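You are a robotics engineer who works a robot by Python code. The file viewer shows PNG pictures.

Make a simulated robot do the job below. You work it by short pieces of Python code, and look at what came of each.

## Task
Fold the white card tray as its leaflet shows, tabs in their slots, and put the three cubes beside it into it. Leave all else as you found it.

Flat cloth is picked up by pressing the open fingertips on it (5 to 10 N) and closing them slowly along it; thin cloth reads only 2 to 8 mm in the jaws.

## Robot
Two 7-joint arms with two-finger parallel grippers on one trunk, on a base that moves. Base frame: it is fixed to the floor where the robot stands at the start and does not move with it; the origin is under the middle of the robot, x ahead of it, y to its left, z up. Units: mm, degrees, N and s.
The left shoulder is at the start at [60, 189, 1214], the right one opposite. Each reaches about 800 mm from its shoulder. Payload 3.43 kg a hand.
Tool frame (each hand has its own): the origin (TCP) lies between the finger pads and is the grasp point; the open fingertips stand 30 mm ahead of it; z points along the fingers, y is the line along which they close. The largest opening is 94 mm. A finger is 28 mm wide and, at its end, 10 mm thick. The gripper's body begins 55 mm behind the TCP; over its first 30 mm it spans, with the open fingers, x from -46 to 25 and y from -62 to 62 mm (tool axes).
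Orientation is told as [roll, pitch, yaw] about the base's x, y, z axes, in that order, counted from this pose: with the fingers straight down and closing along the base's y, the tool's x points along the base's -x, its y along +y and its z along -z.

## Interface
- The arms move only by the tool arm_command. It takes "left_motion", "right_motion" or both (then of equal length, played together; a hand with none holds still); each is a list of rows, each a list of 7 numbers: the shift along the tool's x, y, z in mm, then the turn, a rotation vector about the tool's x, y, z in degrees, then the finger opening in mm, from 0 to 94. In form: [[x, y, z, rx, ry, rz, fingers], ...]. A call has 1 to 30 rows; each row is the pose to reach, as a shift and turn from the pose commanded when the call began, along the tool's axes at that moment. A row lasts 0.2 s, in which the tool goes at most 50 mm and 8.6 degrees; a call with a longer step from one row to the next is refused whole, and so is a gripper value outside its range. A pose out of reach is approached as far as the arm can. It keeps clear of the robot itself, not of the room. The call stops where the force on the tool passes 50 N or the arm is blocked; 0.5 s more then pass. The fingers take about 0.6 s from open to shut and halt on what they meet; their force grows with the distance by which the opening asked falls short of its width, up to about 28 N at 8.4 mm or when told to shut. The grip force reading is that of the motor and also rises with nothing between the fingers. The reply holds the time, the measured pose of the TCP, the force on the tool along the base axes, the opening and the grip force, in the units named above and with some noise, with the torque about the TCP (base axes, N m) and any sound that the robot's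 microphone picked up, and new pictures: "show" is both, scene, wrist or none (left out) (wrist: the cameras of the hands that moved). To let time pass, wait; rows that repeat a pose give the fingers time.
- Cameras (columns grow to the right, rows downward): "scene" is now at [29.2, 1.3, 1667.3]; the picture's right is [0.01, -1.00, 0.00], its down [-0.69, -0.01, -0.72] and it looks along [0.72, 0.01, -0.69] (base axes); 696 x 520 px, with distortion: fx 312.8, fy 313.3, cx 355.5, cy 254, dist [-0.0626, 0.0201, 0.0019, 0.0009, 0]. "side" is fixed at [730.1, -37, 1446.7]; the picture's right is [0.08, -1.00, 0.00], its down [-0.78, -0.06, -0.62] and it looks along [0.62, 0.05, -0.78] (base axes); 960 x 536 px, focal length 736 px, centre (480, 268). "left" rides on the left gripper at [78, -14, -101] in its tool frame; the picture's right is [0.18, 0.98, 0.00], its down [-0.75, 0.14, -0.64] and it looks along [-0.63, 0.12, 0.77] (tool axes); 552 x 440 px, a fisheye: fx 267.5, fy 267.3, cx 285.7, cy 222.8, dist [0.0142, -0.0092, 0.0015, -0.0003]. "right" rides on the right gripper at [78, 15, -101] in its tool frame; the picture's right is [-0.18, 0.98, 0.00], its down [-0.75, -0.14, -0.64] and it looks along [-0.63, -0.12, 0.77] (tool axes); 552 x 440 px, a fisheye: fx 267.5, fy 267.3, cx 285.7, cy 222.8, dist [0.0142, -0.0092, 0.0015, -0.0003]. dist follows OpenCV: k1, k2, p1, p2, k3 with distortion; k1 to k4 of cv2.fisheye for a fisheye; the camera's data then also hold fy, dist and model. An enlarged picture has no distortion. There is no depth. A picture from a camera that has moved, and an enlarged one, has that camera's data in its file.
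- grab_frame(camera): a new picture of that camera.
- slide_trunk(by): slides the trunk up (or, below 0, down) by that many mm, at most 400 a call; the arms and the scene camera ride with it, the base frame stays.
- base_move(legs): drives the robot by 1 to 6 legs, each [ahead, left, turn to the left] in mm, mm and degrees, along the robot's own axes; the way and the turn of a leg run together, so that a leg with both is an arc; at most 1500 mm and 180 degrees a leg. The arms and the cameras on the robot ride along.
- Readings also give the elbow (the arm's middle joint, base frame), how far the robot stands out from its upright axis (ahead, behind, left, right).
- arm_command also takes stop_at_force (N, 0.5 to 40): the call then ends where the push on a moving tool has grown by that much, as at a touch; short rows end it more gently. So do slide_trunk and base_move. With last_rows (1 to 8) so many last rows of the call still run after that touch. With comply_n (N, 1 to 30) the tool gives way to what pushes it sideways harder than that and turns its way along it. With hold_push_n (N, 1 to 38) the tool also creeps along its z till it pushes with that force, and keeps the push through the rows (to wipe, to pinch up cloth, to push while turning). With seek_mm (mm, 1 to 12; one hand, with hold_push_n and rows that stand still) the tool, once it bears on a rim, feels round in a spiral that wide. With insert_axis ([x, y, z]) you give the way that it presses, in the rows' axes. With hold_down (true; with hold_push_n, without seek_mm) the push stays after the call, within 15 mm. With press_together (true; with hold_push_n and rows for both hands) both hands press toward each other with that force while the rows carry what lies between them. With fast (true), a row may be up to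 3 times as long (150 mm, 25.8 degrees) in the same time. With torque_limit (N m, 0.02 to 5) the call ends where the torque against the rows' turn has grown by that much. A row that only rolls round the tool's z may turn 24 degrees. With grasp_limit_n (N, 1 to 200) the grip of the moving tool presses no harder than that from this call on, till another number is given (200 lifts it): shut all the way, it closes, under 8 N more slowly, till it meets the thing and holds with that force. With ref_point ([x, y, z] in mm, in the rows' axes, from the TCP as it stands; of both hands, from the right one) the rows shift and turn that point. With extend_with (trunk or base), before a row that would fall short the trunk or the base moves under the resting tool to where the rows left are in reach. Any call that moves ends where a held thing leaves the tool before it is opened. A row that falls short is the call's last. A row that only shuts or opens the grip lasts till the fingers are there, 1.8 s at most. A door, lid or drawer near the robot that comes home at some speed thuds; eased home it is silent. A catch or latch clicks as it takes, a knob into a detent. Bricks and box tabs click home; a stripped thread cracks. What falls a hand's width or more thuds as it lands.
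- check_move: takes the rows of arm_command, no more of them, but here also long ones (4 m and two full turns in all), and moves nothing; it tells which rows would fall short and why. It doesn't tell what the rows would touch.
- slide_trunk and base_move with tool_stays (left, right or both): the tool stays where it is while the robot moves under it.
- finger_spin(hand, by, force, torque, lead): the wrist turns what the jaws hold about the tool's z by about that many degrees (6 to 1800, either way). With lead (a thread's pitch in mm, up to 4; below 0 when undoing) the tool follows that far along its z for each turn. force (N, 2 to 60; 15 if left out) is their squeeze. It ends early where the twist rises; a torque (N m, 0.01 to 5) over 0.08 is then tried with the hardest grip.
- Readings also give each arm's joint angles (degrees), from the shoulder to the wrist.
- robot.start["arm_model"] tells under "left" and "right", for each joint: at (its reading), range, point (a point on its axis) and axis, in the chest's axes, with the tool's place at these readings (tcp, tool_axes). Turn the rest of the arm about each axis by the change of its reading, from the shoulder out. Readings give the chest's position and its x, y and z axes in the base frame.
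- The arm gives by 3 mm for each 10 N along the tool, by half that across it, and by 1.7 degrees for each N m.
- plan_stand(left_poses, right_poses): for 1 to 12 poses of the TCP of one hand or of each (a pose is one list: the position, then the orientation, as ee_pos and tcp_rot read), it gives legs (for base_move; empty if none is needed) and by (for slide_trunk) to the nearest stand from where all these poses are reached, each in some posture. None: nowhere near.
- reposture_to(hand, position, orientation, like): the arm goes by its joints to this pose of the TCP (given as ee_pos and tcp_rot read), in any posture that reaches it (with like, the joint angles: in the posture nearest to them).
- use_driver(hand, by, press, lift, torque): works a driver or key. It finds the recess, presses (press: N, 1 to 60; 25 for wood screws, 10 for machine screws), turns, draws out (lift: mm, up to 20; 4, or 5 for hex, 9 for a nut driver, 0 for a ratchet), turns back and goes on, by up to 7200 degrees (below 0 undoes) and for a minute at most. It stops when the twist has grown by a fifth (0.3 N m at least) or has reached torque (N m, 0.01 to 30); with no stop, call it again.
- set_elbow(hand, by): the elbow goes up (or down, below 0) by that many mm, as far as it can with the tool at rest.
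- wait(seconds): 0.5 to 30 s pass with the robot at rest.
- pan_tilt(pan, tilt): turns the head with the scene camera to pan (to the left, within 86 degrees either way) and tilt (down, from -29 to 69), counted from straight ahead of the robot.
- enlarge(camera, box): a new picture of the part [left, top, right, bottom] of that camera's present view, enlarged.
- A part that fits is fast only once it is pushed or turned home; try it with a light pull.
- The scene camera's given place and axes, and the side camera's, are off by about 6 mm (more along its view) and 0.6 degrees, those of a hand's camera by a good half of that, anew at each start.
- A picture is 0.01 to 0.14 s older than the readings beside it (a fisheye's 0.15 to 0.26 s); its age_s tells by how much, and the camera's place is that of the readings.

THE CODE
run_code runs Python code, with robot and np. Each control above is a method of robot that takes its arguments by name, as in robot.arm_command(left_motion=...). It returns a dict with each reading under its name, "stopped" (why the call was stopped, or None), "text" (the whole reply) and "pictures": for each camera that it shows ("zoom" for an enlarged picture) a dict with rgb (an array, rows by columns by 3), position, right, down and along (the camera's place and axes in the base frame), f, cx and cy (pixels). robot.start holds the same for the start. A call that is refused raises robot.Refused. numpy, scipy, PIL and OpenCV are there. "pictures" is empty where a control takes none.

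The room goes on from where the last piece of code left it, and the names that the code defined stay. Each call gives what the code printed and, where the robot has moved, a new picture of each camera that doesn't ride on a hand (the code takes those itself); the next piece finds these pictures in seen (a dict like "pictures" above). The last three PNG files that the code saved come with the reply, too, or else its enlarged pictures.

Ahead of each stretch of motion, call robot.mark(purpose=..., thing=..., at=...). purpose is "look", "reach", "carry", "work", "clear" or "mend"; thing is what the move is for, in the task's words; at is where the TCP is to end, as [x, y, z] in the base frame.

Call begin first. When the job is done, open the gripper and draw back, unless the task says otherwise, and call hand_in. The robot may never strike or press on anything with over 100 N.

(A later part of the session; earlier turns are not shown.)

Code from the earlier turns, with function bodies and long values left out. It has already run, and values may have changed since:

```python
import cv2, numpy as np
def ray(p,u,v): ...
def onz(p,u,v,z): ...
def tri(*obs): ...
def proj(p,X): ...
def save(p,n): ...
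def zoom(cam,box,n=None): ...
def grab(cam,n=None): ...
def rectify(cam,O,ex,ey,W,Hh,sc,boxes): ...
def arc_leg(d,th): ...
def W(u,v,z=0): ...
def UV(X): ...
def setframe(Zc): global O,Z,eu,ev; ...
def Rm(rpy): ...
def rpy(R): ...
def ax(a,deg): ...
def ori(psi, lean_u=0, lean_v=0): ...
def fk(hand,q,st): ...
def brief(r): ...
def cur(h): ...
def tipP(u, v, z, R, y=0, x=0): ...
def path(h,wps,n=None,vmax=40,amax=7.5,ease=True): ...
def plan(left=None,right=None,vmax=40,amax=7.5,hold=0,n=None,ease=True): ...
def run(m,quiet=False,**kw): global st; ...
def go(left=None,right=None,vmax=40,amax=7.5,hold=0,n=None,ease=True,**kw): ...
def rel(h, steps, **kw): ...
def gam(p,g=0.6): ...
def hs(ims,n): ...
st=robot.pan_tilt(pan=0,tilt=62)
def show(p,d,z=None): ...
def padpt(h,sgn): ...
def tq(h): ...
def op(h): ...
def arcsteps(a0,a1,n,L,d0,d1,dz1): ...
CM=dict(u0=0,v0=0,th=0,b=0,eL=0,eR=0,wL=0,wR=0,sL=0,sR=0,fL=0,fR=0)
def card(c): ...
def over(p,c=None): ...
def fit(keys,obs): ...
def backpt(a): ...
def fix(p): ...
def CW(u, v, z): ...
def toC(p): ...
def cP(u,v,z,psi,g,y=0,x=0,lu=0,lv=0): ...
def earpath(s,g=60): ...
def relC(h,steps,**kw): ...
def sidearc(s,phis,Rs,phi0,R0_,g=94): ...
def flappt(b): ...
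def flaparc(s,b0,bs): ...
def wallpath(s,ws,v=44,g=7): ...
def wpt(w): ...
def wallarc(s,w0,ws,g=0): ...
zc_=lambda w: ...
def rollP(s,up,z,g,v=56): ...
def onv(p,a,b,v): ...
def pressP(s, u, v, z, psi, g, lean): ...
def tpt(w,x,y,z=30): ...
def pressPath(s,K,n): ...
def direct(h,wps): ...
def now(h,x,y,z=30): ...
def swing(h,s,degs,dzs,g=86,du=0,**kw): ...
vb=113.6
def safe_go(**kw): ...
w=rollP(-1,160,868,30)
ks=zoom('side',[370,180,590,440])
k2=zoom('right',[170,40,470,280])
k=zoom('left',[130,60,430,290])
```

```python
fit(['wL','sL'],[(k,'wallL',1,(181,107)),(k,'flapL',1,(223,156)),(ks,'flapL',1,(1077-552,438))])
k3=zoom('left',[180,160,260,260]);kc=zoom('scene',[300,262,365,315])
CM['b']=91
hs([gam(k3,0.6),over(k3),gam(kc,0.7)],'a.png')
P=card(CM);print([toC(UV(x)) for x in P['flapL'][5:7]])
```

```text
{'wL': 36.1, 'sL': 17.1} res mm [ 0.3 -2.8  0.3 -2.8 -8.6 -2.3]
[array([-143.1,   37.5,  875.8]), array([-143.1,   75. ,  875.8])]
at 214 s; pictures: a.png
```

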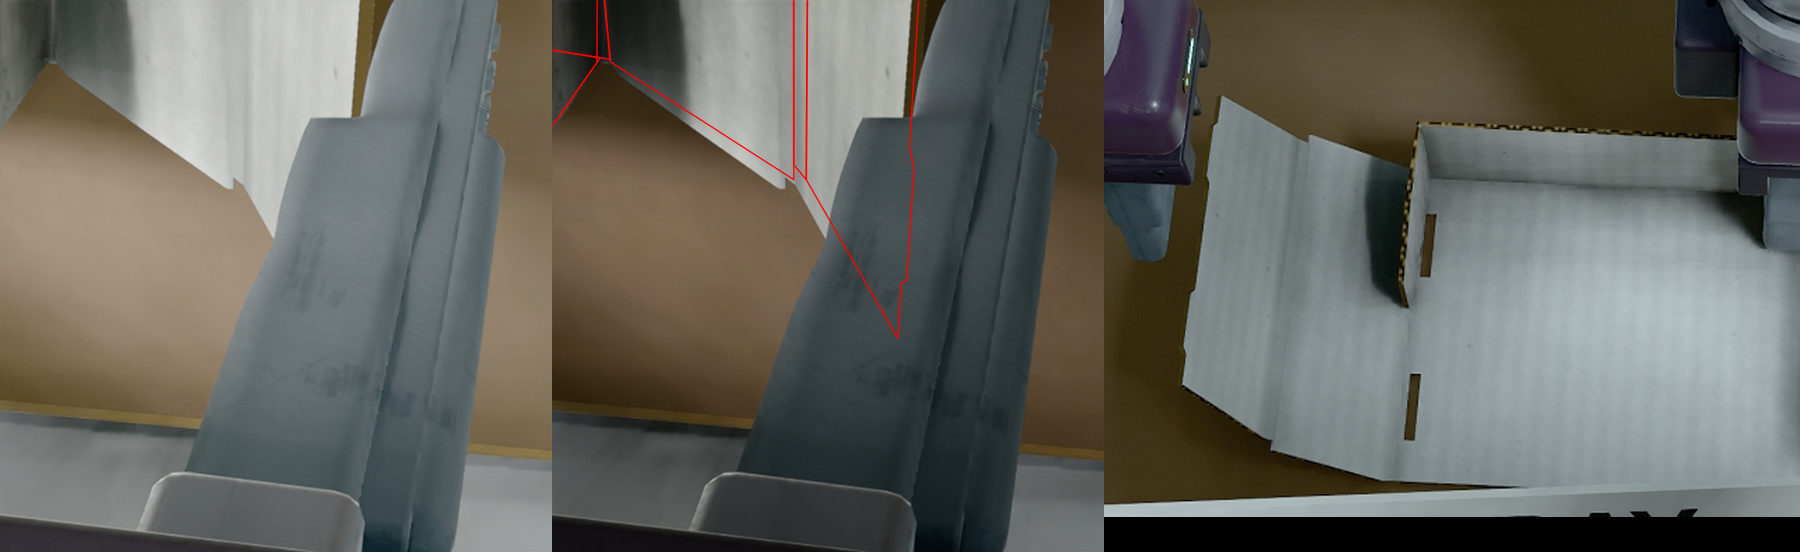

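```python
robot.mark(purpose='work',thing='back wall of the white card tray (hold it upright)',at=cP(54,vb,806,90,6)[0].tolist())
safe_go(right=[cP(54,112.8,807,90,14)],left=[rollP(-1,160,862,30)],vmax=14)
relC('right',[(0,0,0,7.5),(0,0,0,0)],grasp_limit_n=200,quiet=True)
relC('right',[(0,0,0,0)]*6,hold_push_n=14,hold_down=True,grasp_limit_n=20)
ks=zoom('side',[370,180,590,440]); k2=zoom('right',[170,40,470,280]);k=zoom('left',[130,60,430,290]);kc=zoom('scene',[290,245,415,325])
CM.update(b=90,eL=89)
hs([over(k),over(ks)],'b.png');hs([over(k2),over(kc)],'a.png')
```

```text
t=216.4 stop=None chest z 1367
 left tip [-174.9   64.3  862.4] rot [ 0.   0.  77.8] F(uvz) [-0.3 -0.6 -0.2] grip 28.5/0.1N q [-1. 59. 50. 66.  0.  6. -2.]
 right tip [ 56.  107.4 808.9] rot [  0.2   0.  167.8] F(uvz) [ 0.3 -0.4  0. ] grip 13.4/0.1N q [-20. 102. -12.  78.   0.  12. -68.]
  > left joints allow a turn about the tool's z of: [330.0, -170.0]
  > right joints allow a turn about the tool's z of: [240.0, -100.0]
t=218.8 stop=None chest z 1366
 left tip [-174.9   63.9  862.5] rot [ 0.   0.  77.8] F(uvz) [-0.1 -0.3 -0.6] grip 28.5/0.0N q [-1. 59. 50. 65.  0.  6. -2.]
 right tip [ 55.7 108.  808.9] rot [ -0.2   0.  167.8] F(uvz) [ 0.2 -0.7 14.2] grip 5.7/17.2N q [-20. 102. -12.  78.  -0.  12. -67.]
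  > left_mean force: [0.01, -0.08, 0.11]
  > right_mean force: [1.7, -1.85, 13.48]
  > right joints allow a turn about the tool's z of: [240.0, -100.0]
at 219 s; pictures: scene, side, b.png, a.png
```

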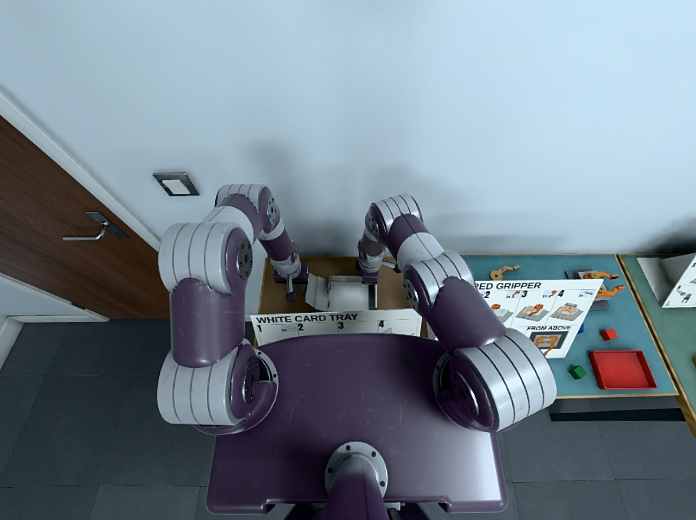

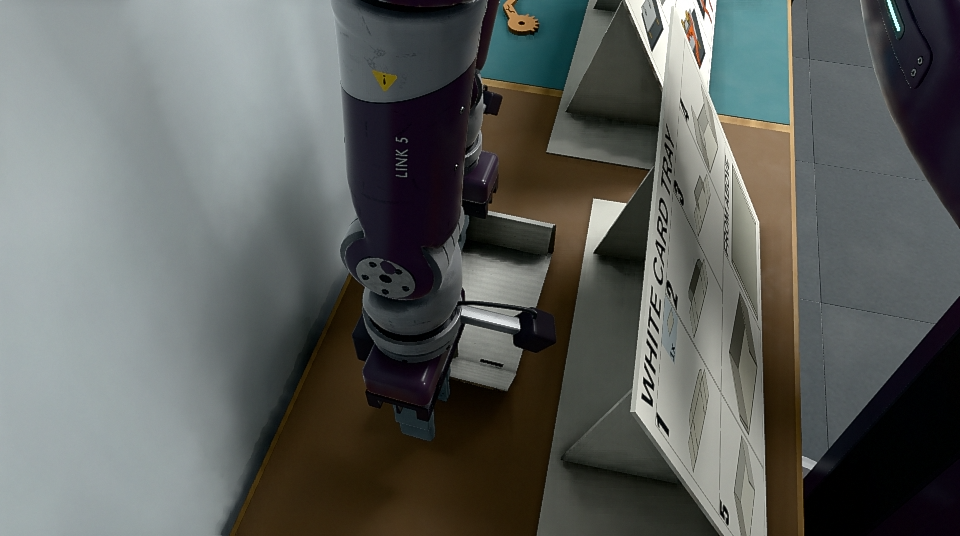

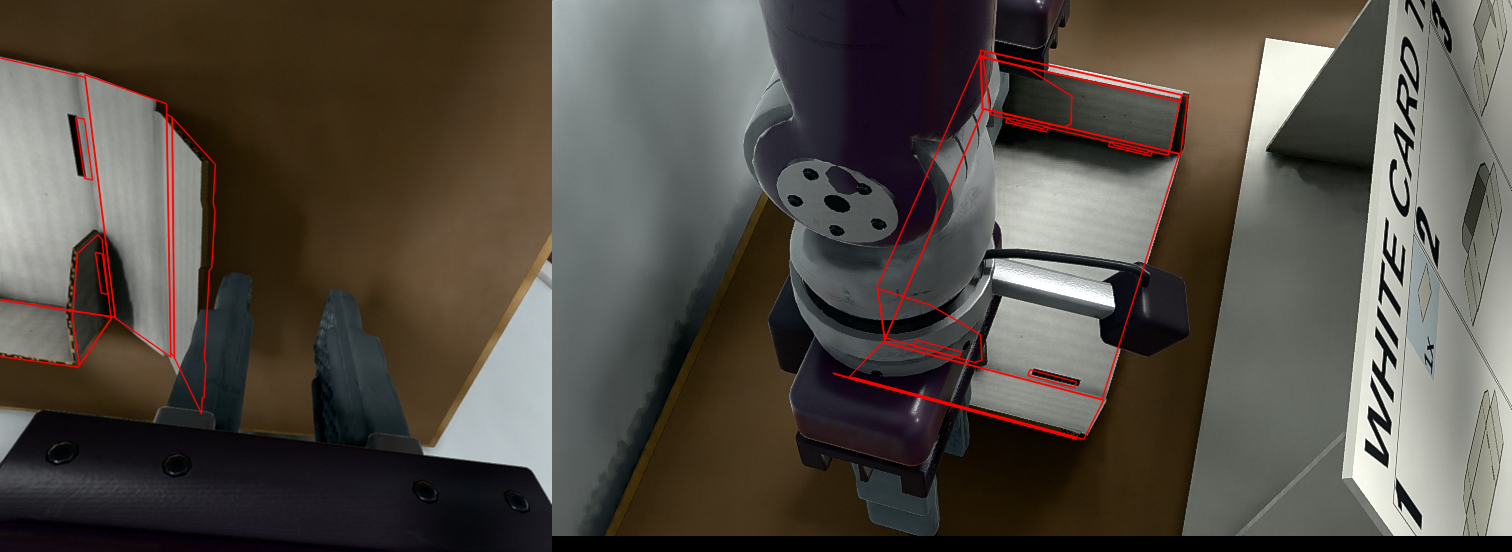

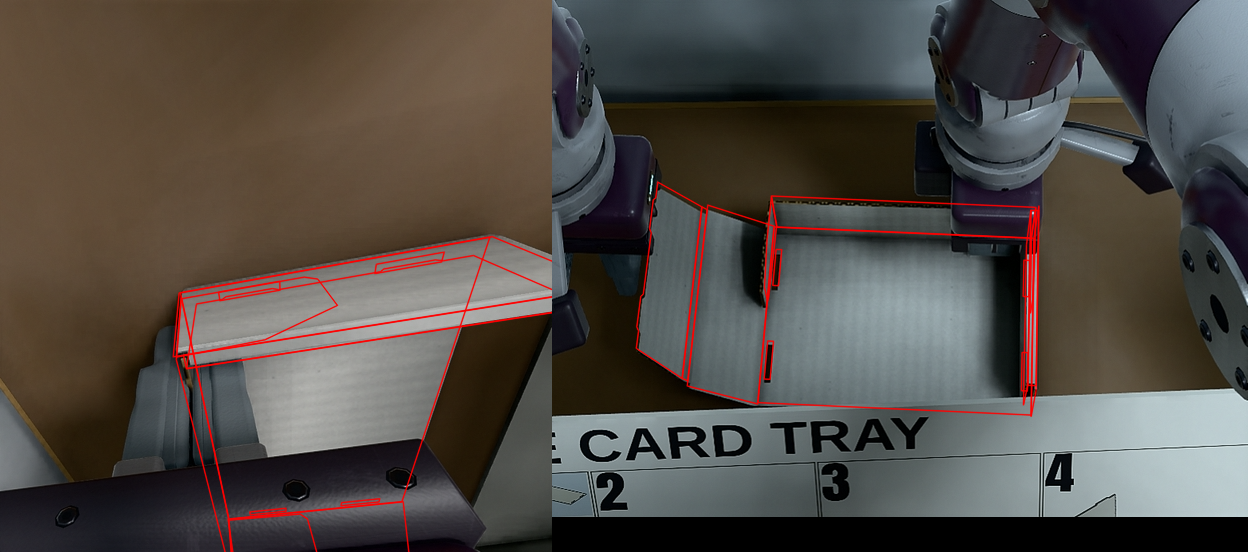

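```python
CM['u0']+=2.0;CM['th']=-2.4
robot.mark(purpose='work',thing='left flap of the white card tray',at=cP(-73,56,826,0,25)[0].tolist())
A=[(153,862,33),(141,869.5,38),(128,877,43),(112,882,47),(92,885,47),(74,881,47),(64,875,47)]
safe_go(left=[rollP(-1,*a) for a in A],vmax=9,hold=1)
print(toC(padpt('left',-1)),toC(padpt('left',1)))
k=zoom('left',[140,70,400,280]); ks=zoom('side',[380,270,560,410]);kc=zoom('scene',[300,255,375,320])
CM.update(wL=88,sL=25,fL=31)
hs([over(k),over(ks)],'b.png');hs([k['rgb'],kc['rgb']],'a.png')
```

```text
t=222.2 stop=None chest z 1366
 left tip [-86.9  57.3 875. ] rot [ 0.  -0.2 78. ] F(uvz) [-0.5 -0.1 -0.4] grip 47.1/0.2N q [-16.  57.  49.  67.  -1.   7.  14.]
 right tip [ 55.7 108.1 808.9] rot [ -0.3   0.1 167.8] F(uvz) [-0.5 -2.  13.1] grip 5.7/17.5N q [-20. 102. -12.  78.  -0.  12. -67.]
  > left joints allow a turn about the tool's z of: [350.0, -160.0]
[-64.1  55.3 875. ] [-111.2   55.4  875. ]
at 222 s; pictures: scene, side, b.png, a.png
```

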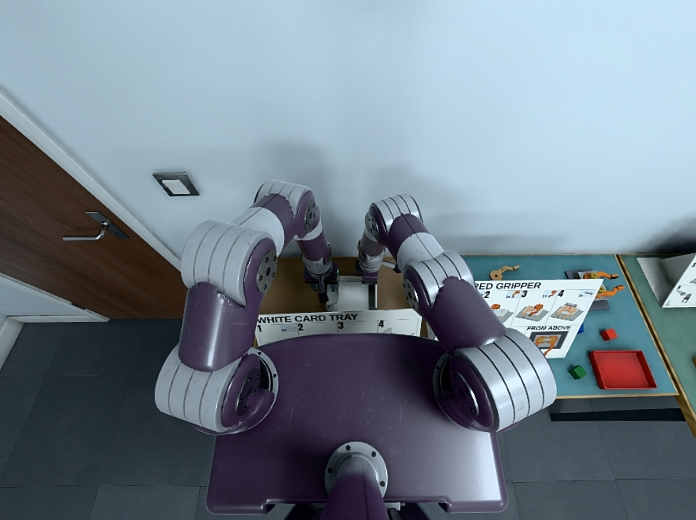

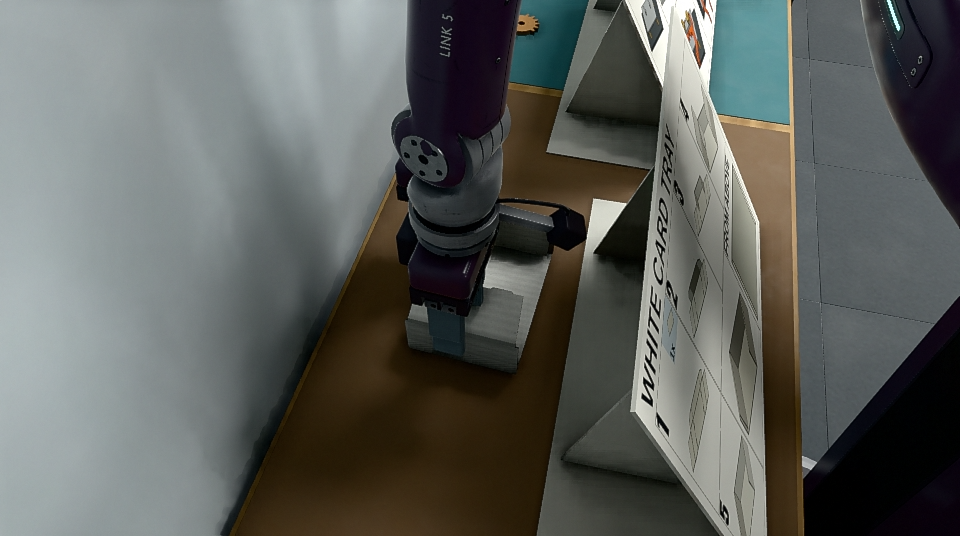

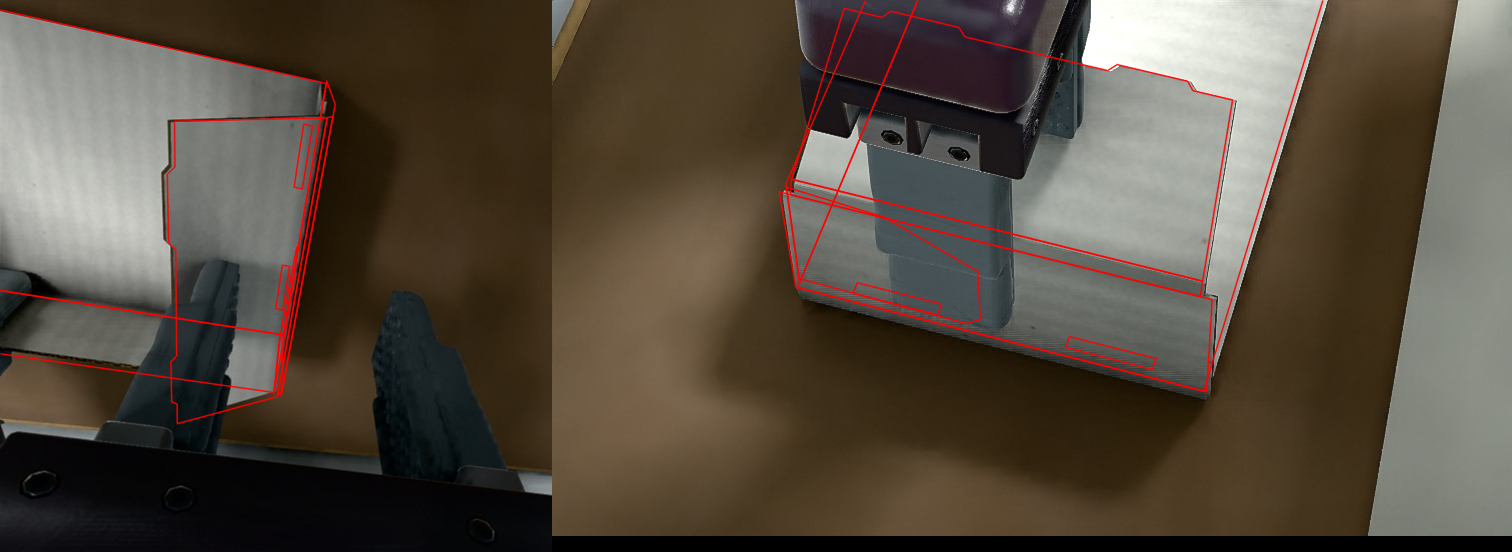

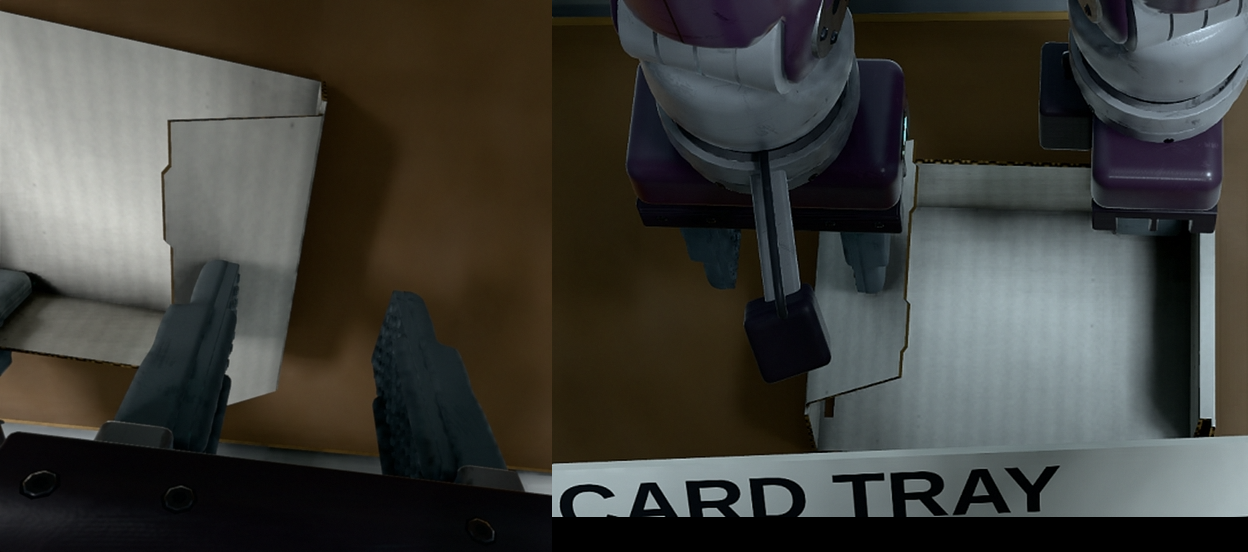

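```python
B=[(57.5,868,47),(51.5,855,47),(53,841,42),(59,832,42),(64,828,42)]
safe_go(left=[rollP(-1,*a,v=v) for a,v in zip(B,(56,56,55,53,51))],vmax=7,stop_at_force=12)
print(now('left',14,-1),now('left',14,1))
k=zoom('left',[170,30,400,270]); ks=zoom('side',[380,270,560,410]);kc=zoom('scene',[300,255,375,320])
CM.update(wL=89,sL=45,fL=112)
hs([over(k),over(ks)],'b.png');hs([k['rgb'],kc['rgb']],'a.png')
c=now('left',14,-1)
K=[(0,-c[0],c[1],c[2],0,42,0),(0.42,67,32,829,22,84,9),(0.75,70,24,835,55,86,15),(1,72,18,837,80,86,15)]
wps=pressPath(-1,K,20); print(robot.check_move(**direct('left',wps))['text'])
w=wps[-1];print('wrist',UV(w[0]-205*w[1][:,2]))
```

```text
t=225.1 stop=None chest z 1366
 left tip [-83.7  52.2 827.1] rot [-0.1  0.  78.1] F(uvz) [0.8 1.1 0.7] grip 41.6/0.6N q [-16.  68.  47.  59.   1.   6.  13.]
 right tip [ 55.8 108.1 808. ] rot [ -0.3   0.  167.8] F(uvz) [-1.2 -1.5 12.6] grip 5.7/17.2N q [-20. 102. -12.  78.  -0.  12. -67.]
  > left joints allow a turn about the tool's z of: [350.0, -320.0]
[-63.4  36.5 827.1] [-105.    36.4  827.1]
every row is in reach
wrist [ -56.4    2.  1075.1]
at 225 s; pictures: scene, side, b.png, a.png
```

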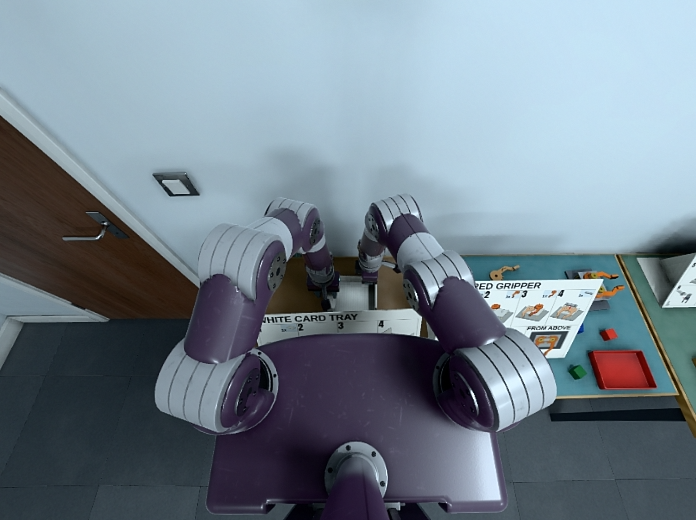

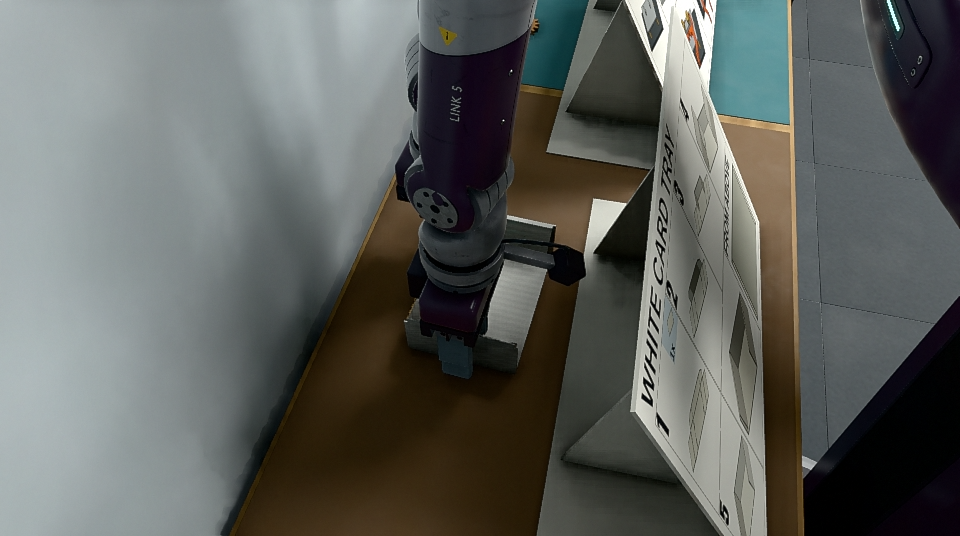

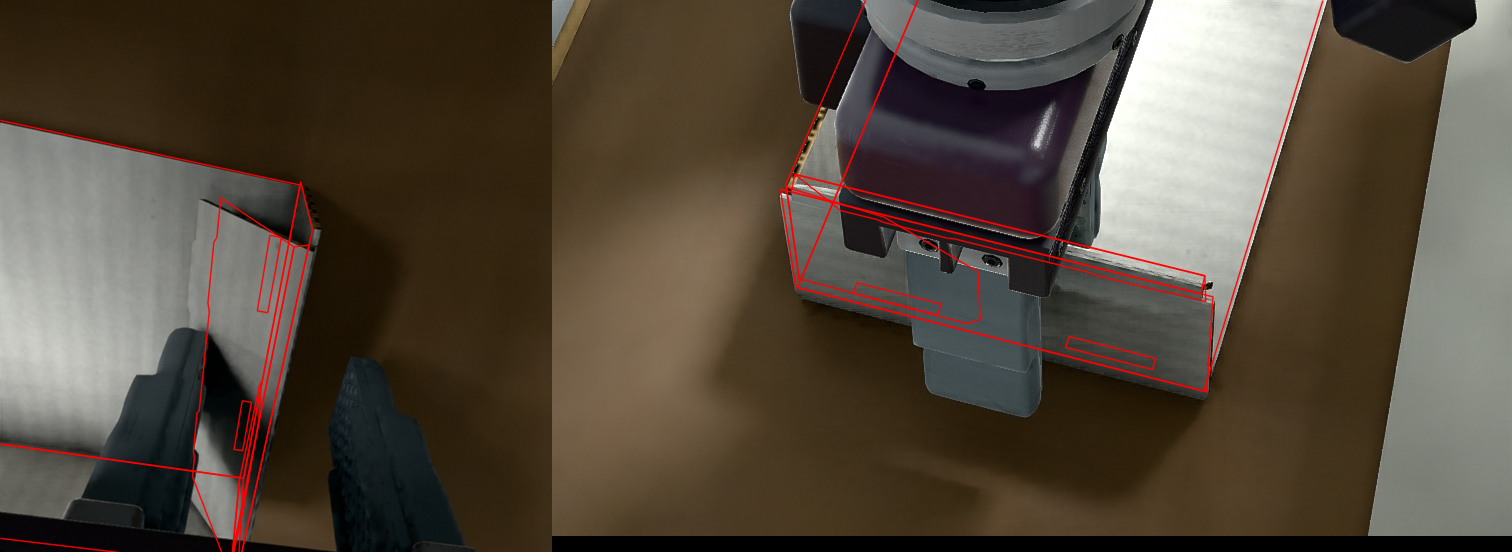

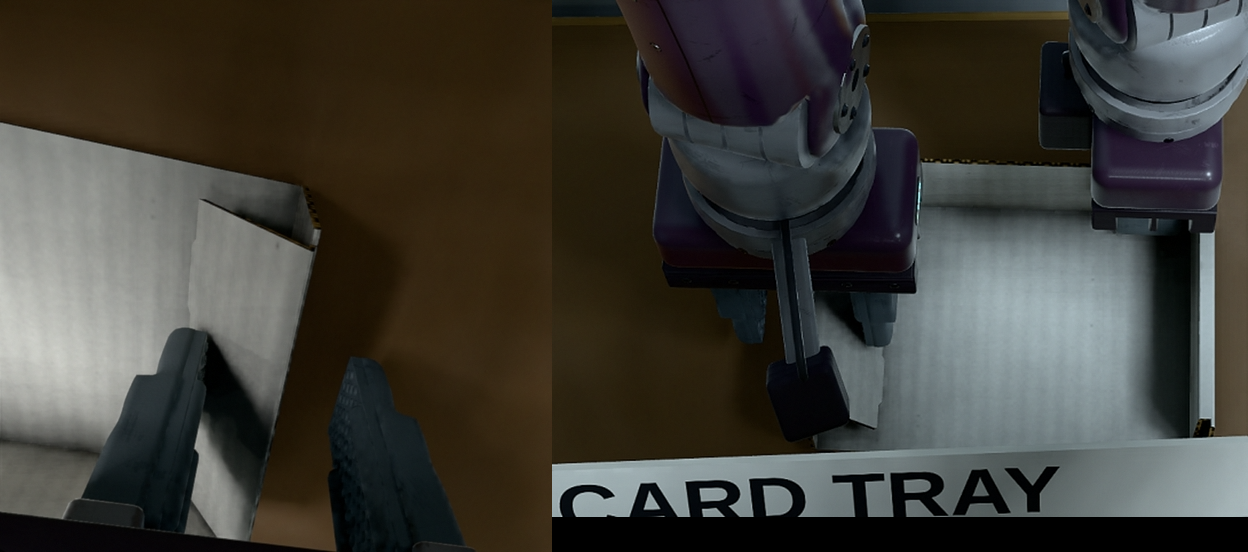

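```python
K=[(0,-c[0],c[1],c[2],0,42,0),(0.42,67.5,32,829,22,84,9),(0.75,70.5,24,836,55,86,15),(1,72.5,17,838.5,80,86,15)]
wps=pressPath(-1,K,20)
robot.mark(purpose='work',thing='left tabs of the white card tray',at=wps[-1][0].tolist())
run(direct('left',wps),stop_at_force=10)
print(now('left',14,-1),now('left',14,1),now('left',-14,1))
k=zoom('left',[130,60,450,280]); ks=zoom('side',[380,270,560,410]);kc=zoom('scene',[300,255,375,320]);k2=zoom('right',[300,200,470,330])
hs([k['rgb'],ks['rgb']],'b.png');hs([gam(k2,0.7),kc['rgb']],'a.png')
```

```text
t=229.6 stop=None chest z 1366
 left tip [-64.6  62.  851.7] rot [14.7 -0.1 -2. ] F(uvz) [ 2.6 -0.2  2. ] grip 85.2/0.0N q [-24.  49.  87.  30. -82.   8.  22.]
 right tip [ 55.7 108.4 807.9] rot [ -0.3   0.1 167.7] F(uvz) [-2.1 -2.2 13.2] grip 5.7/17.3N q [-20. 102. -12.  78.  -0.  12. -66.]
  > left joints allow a turn about the tool's z of: [150.0, -180.0]
[-72.2  17.9 840.8] [-86.5  99.1 862.5] [-59.  103.9 862.5]
at 230 s; pictures: scene, side, b.png, a.png
```

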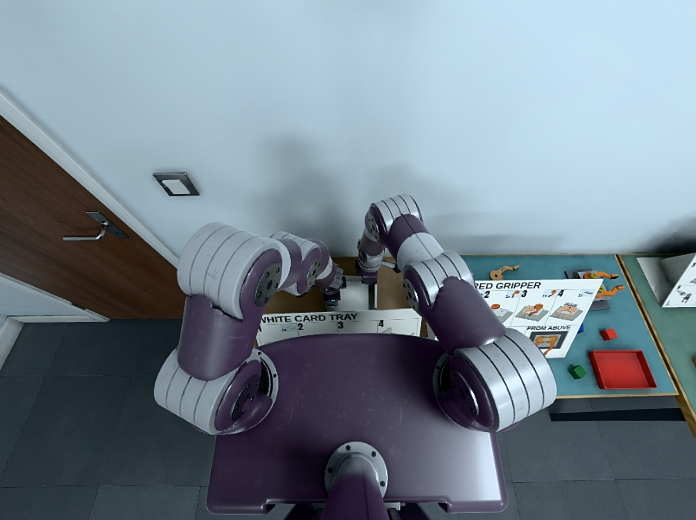

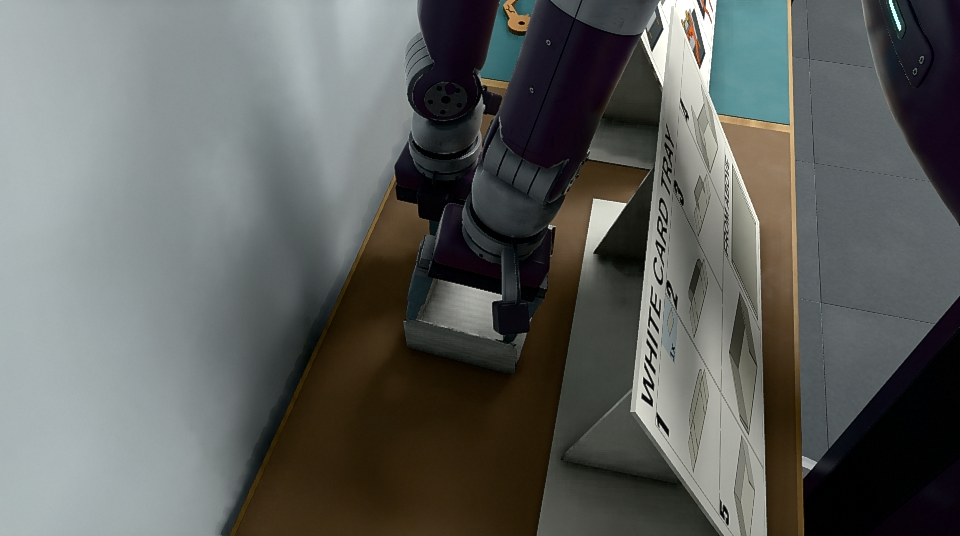

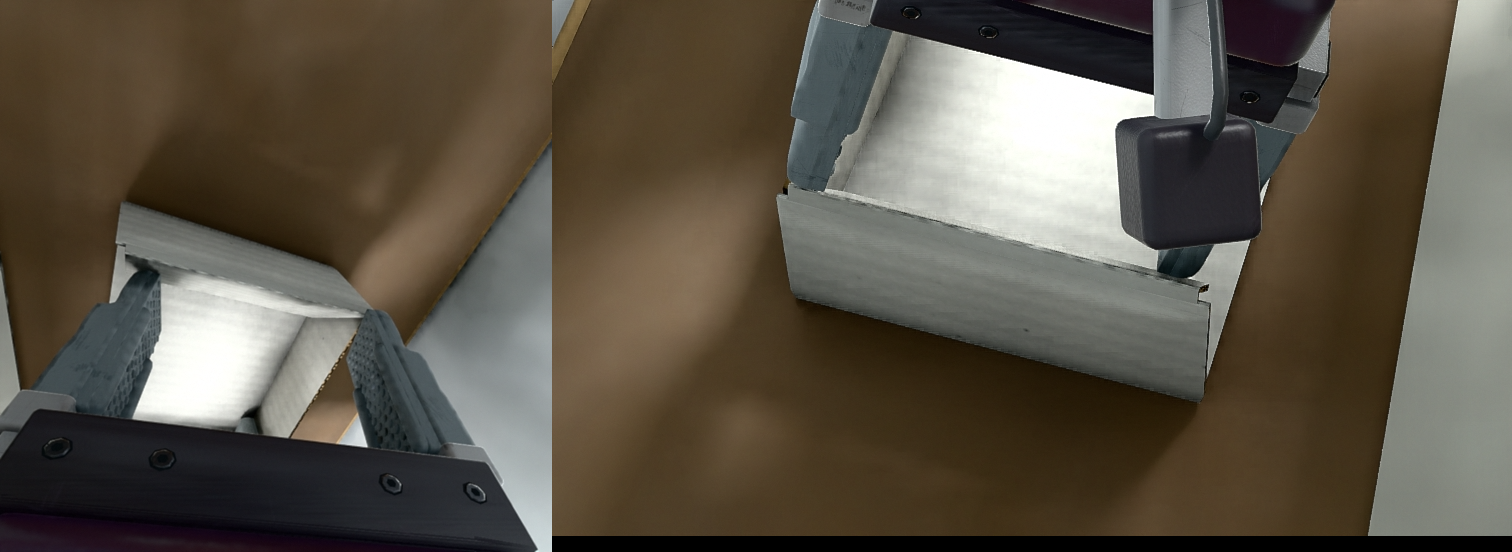

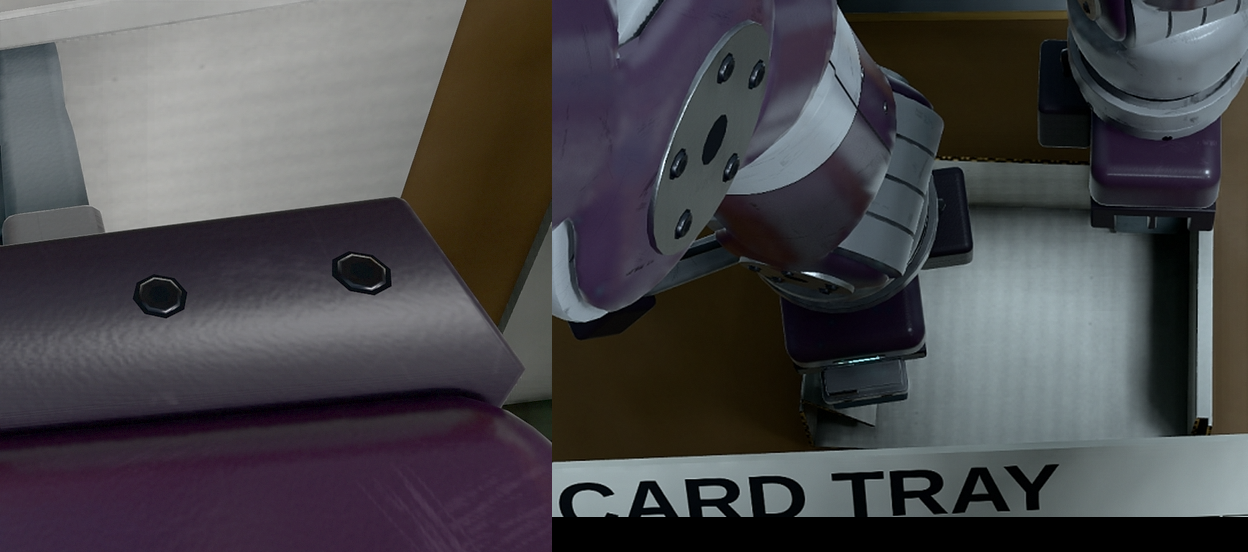

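```python
c=now('left',14,-1)
K=[(0,-c[0],c[1],c[2],80,86,14.7),(0.6,72,15,832.5,80,94,17.5),(1,75.5,14,831.5,80,94,18)]
wps=pressPath(-1,K,9)
m=direct('left',wps);print(robot.check_move(**m)['text'],UV(wps[-1][0]-205*wps[-1][1][:,2]))
run(m,stop_at_force=9)
print(now('left',14,-1),now('left',14,1),now('left',-14,1),tq('left'),tq('right'))
print(np.array([UV(p) for p in fk('left',st['left_joint angles'],st)[0]])[3:6])
k=zoom('left',[130,60,450,280]); ks=zoom('side',[380,270,560,410]);kc=zoom('scene',[310,280,355,320])
hs([k['rgb'],ks['rgb']],'b.png');hs([gam(kc,0.7)],'a.png')
```

```text
every row is in reach [ -58.9  -10.4 1069.5]
t=231.9 stop=None chest z 1367
 left tip [-67.4  63.3 846.1] rot [18.   0.1 -1.9] F(uvz) [ 6.1 -0.6  2.5] grip 92.3/0.2N q [ -24.   50.   92.   25. -101.   10.   42.]
 right tip [ 56.2 108.4 807.9] rot [ -0.3  -0.1 167.5] F(uvz) [-2.  -0.  14.4] grip 5.8/17.6N q [-21. 102. -12.  77.  -0.  12. -66.]
  > left joints allow a turn about the tool's z of: [270.0, -140.0]
[-74.5  16.5 831.8] [-89.8 102.9 860.4] [-62.2 107.8 860.3] [-0.03, -0.2, 0.16] [-0.02, -0.03, -0.19]
[[ -98.4 -100.1 1324.5]
 [ -75.9  -50.9 1248.6]
 [ -57.9  -11.4 1069.9]]
at 232 s; pictures: scene, side, b.png, a.png
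```

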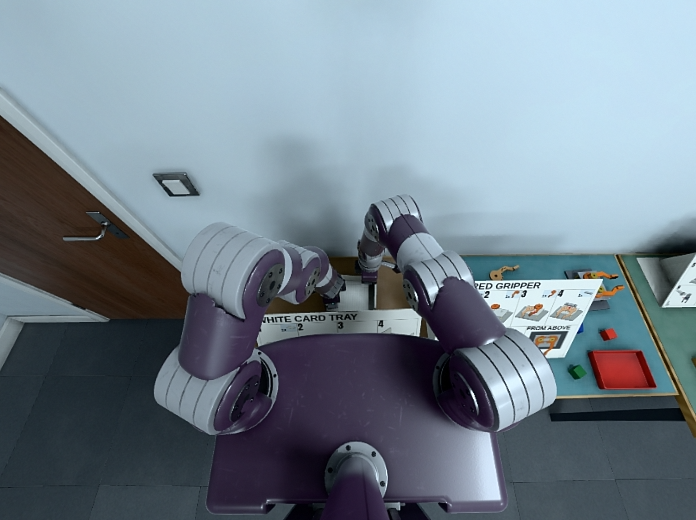

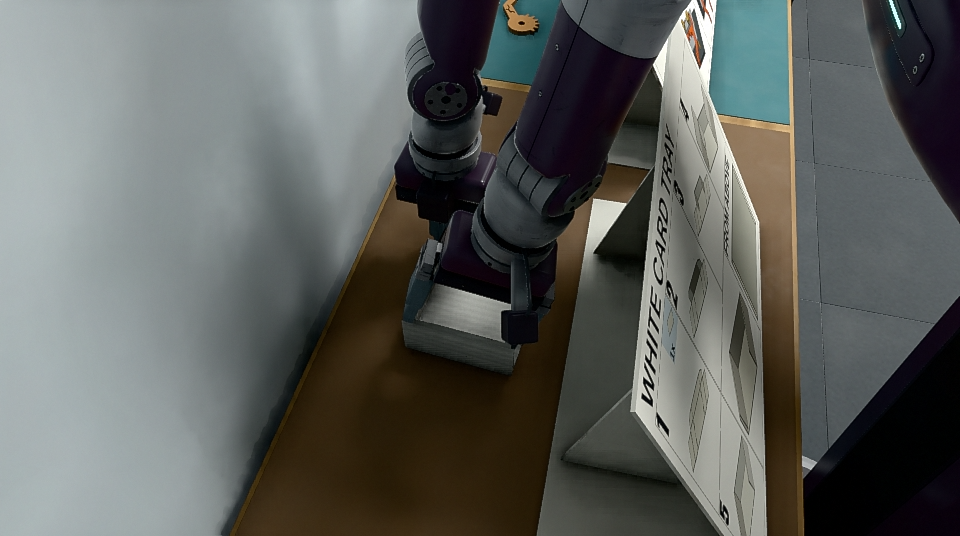

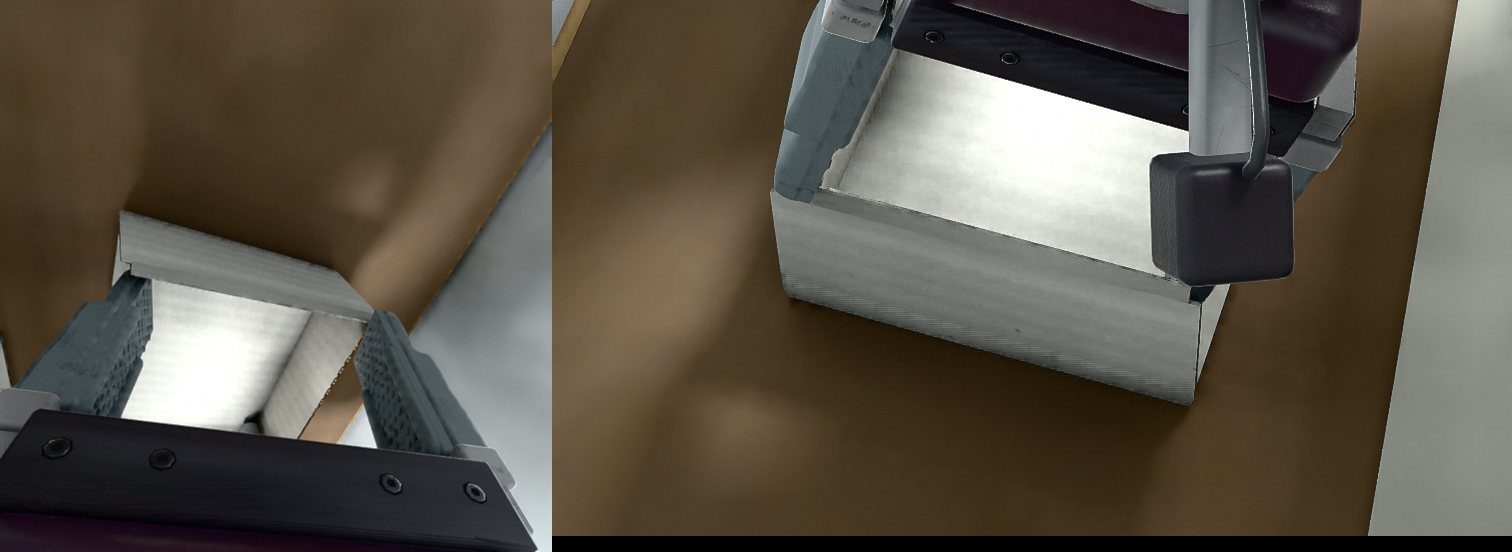

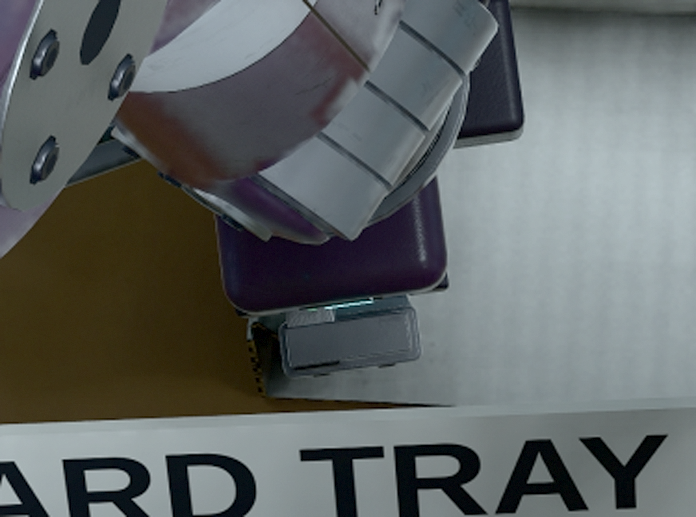

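```python
k0=zoom('left',[175,135,245,205])
relC('left',[(0,-0.5,-1.5,94),(0,-1,-3,94)]+[(0,-1.5,-3-1.3*i,94) for i in range(1,9)]+[(0,-1.5,-13.4,94)]*2)
print(now('left',14,-1),now('left',14,1),tq('left'),tq('right'))
k=zoom('left',[175,135,245,205]); ks=zoom('side',[380,270,560,410]);kc=zoom('scene',[310,280,355,320])
hs([k0['rgb'],k['rgb'],gam(kc,0.7)],'b.png');hs([ks['rgb']],'a.png')
```

```text
t=234.8 stop=None chest z 1369
 left tip [-68.2  60.3 837.3] rot [20.   0.4 -1.8] F(uvz) [ 1.1 -4.8 19. ] grip 92.4/1.0N q [ -26.   53.   92.   22. -107.   12.   49.]
 right tip [ 56.  108.1 807.8] rot [ -0.5   0.  167.3] F(uvz) [-0.3  3.5 13.2] grip 5.8/17.6N q [-21. 103. -12.  77.  -0.  12. -66.]
  > left_mean force: [-0.1, -4.96, 18.74]
  > right_mean force: [0.24, 3.38, 12.84]
  > left joints allow a turn about the tool's z of: [270.0, -150.0]
[-75.3  13.9 821.6] [-90.4  99.4 853.2] [0.94, 0.22, 0.08] [0.01, -0.04, -0.27]
at 235 s; pictures: scene, side, b.png, a.png
```

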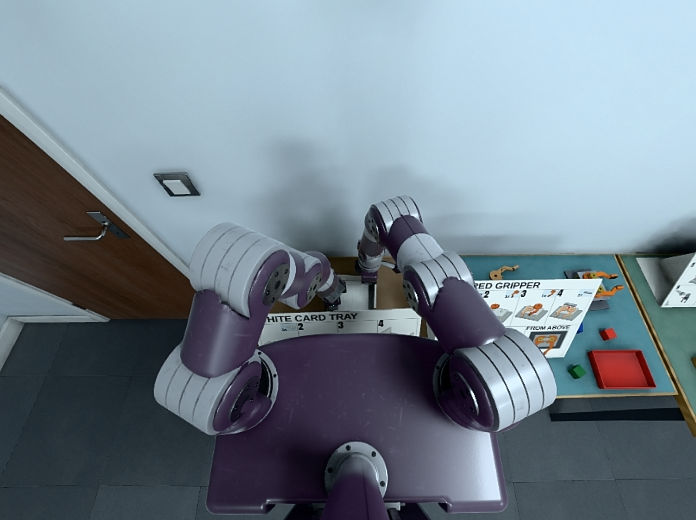

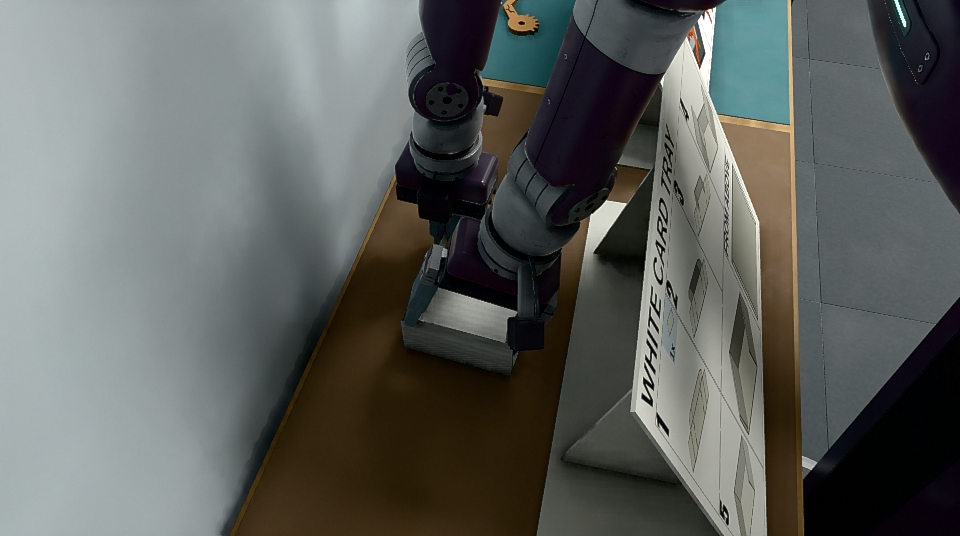

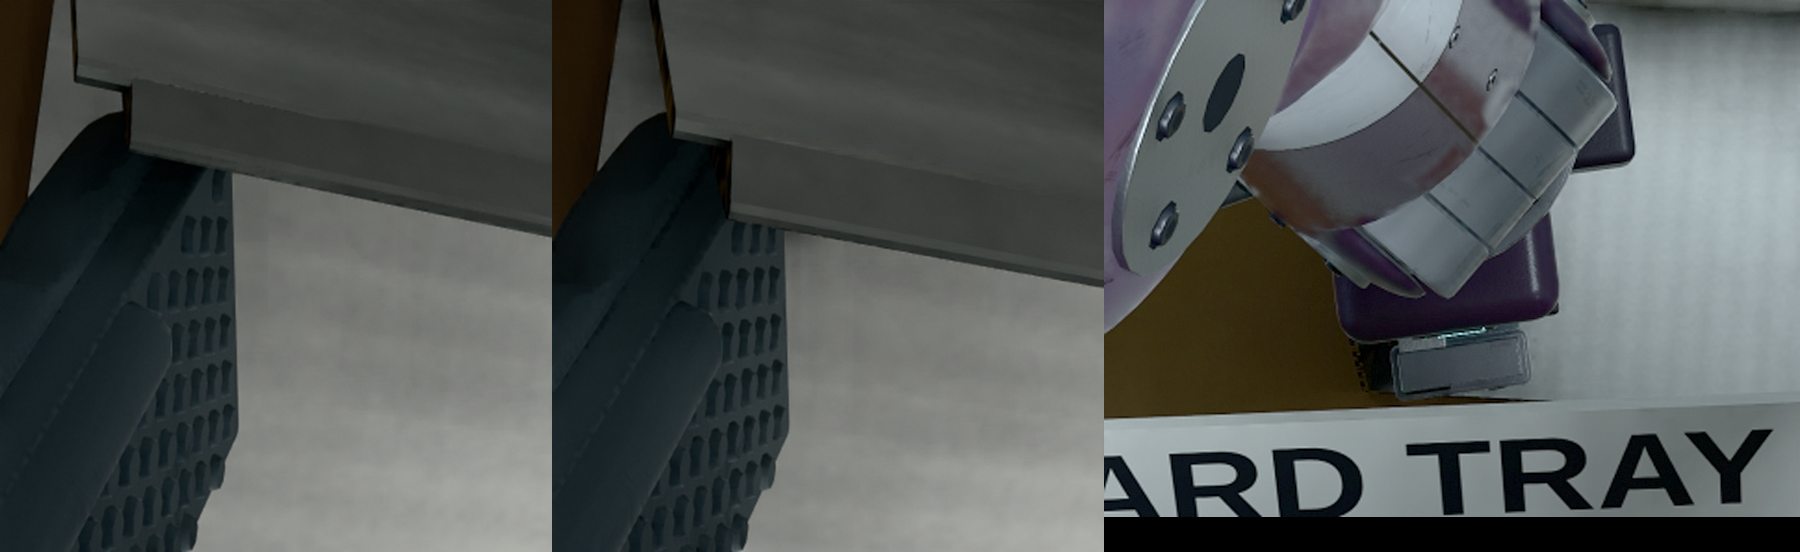

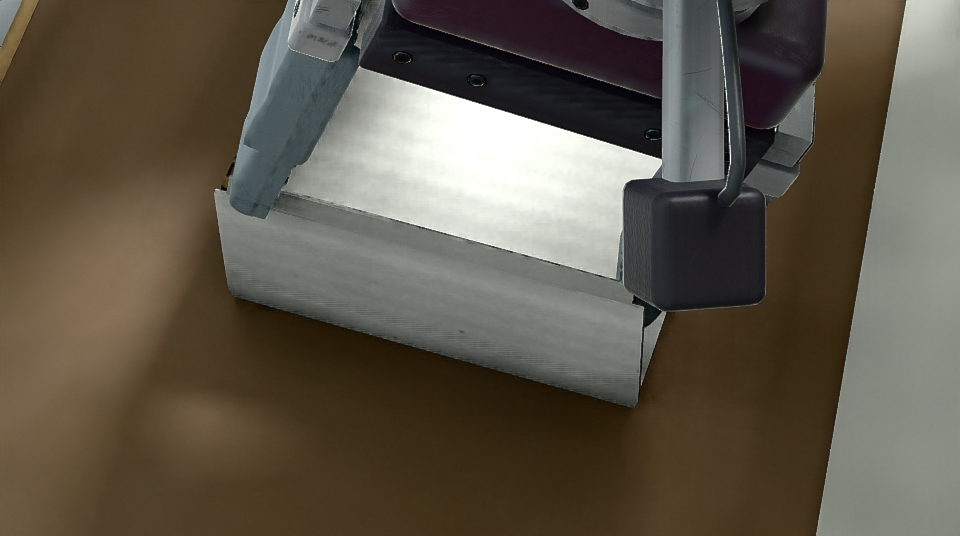

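```python
swing('left',-1,[0.4,0.8,1.2,1.6,2.0,2.0,2.0],[0,0,-0.2,-0.4,-0.6,-0.6,-0.6],g=94)
print(now('left',14,-1),now('left',14,1),tq('left'),tq('right'))
k=zoom('left',[175,135,245,205]); ks=zoom('side',[395,305,530,385]);kc=zoom('scene',[315,295,345,320])
hs([gam(k,0.7),gam(kc,0.6)],'b.png');hs([ks['rgb']],'a.png')
```

```text
t=237.5 stop=None chest z 1369
 left tip [-68.5  60.8 836.2] rot [19.3 -0.2 -3.3] F(uvz) [ 6.2 -2.1 11.1] grip 92.5/1.6N q [ -24.   54.   90.   23. -115.   11.   55.]
 right tip [ 55.9 107.9 807.8] rot [ -0.5   0.  167.3] F(uvz) [-2.7  0.2 13.3] grip 6.1/17.7N q [-21. 103. -12.  77.  -0.  12. -66.]
  > left_mean force: [6.24, -3.05, 11.52]
  > right_mean force: [-2.94, 0.8, 13.39]
  > left joints allow a turn about the tool's z of: [270.0, -140.0]
[-76.6  14.3 820.9] [-89.9 100.6 851.4] [0.49, -0.19, 0.26] [0.06, 0.02, -0.29]
at 238 s; pictures: scene, side, b.png, a.png
```

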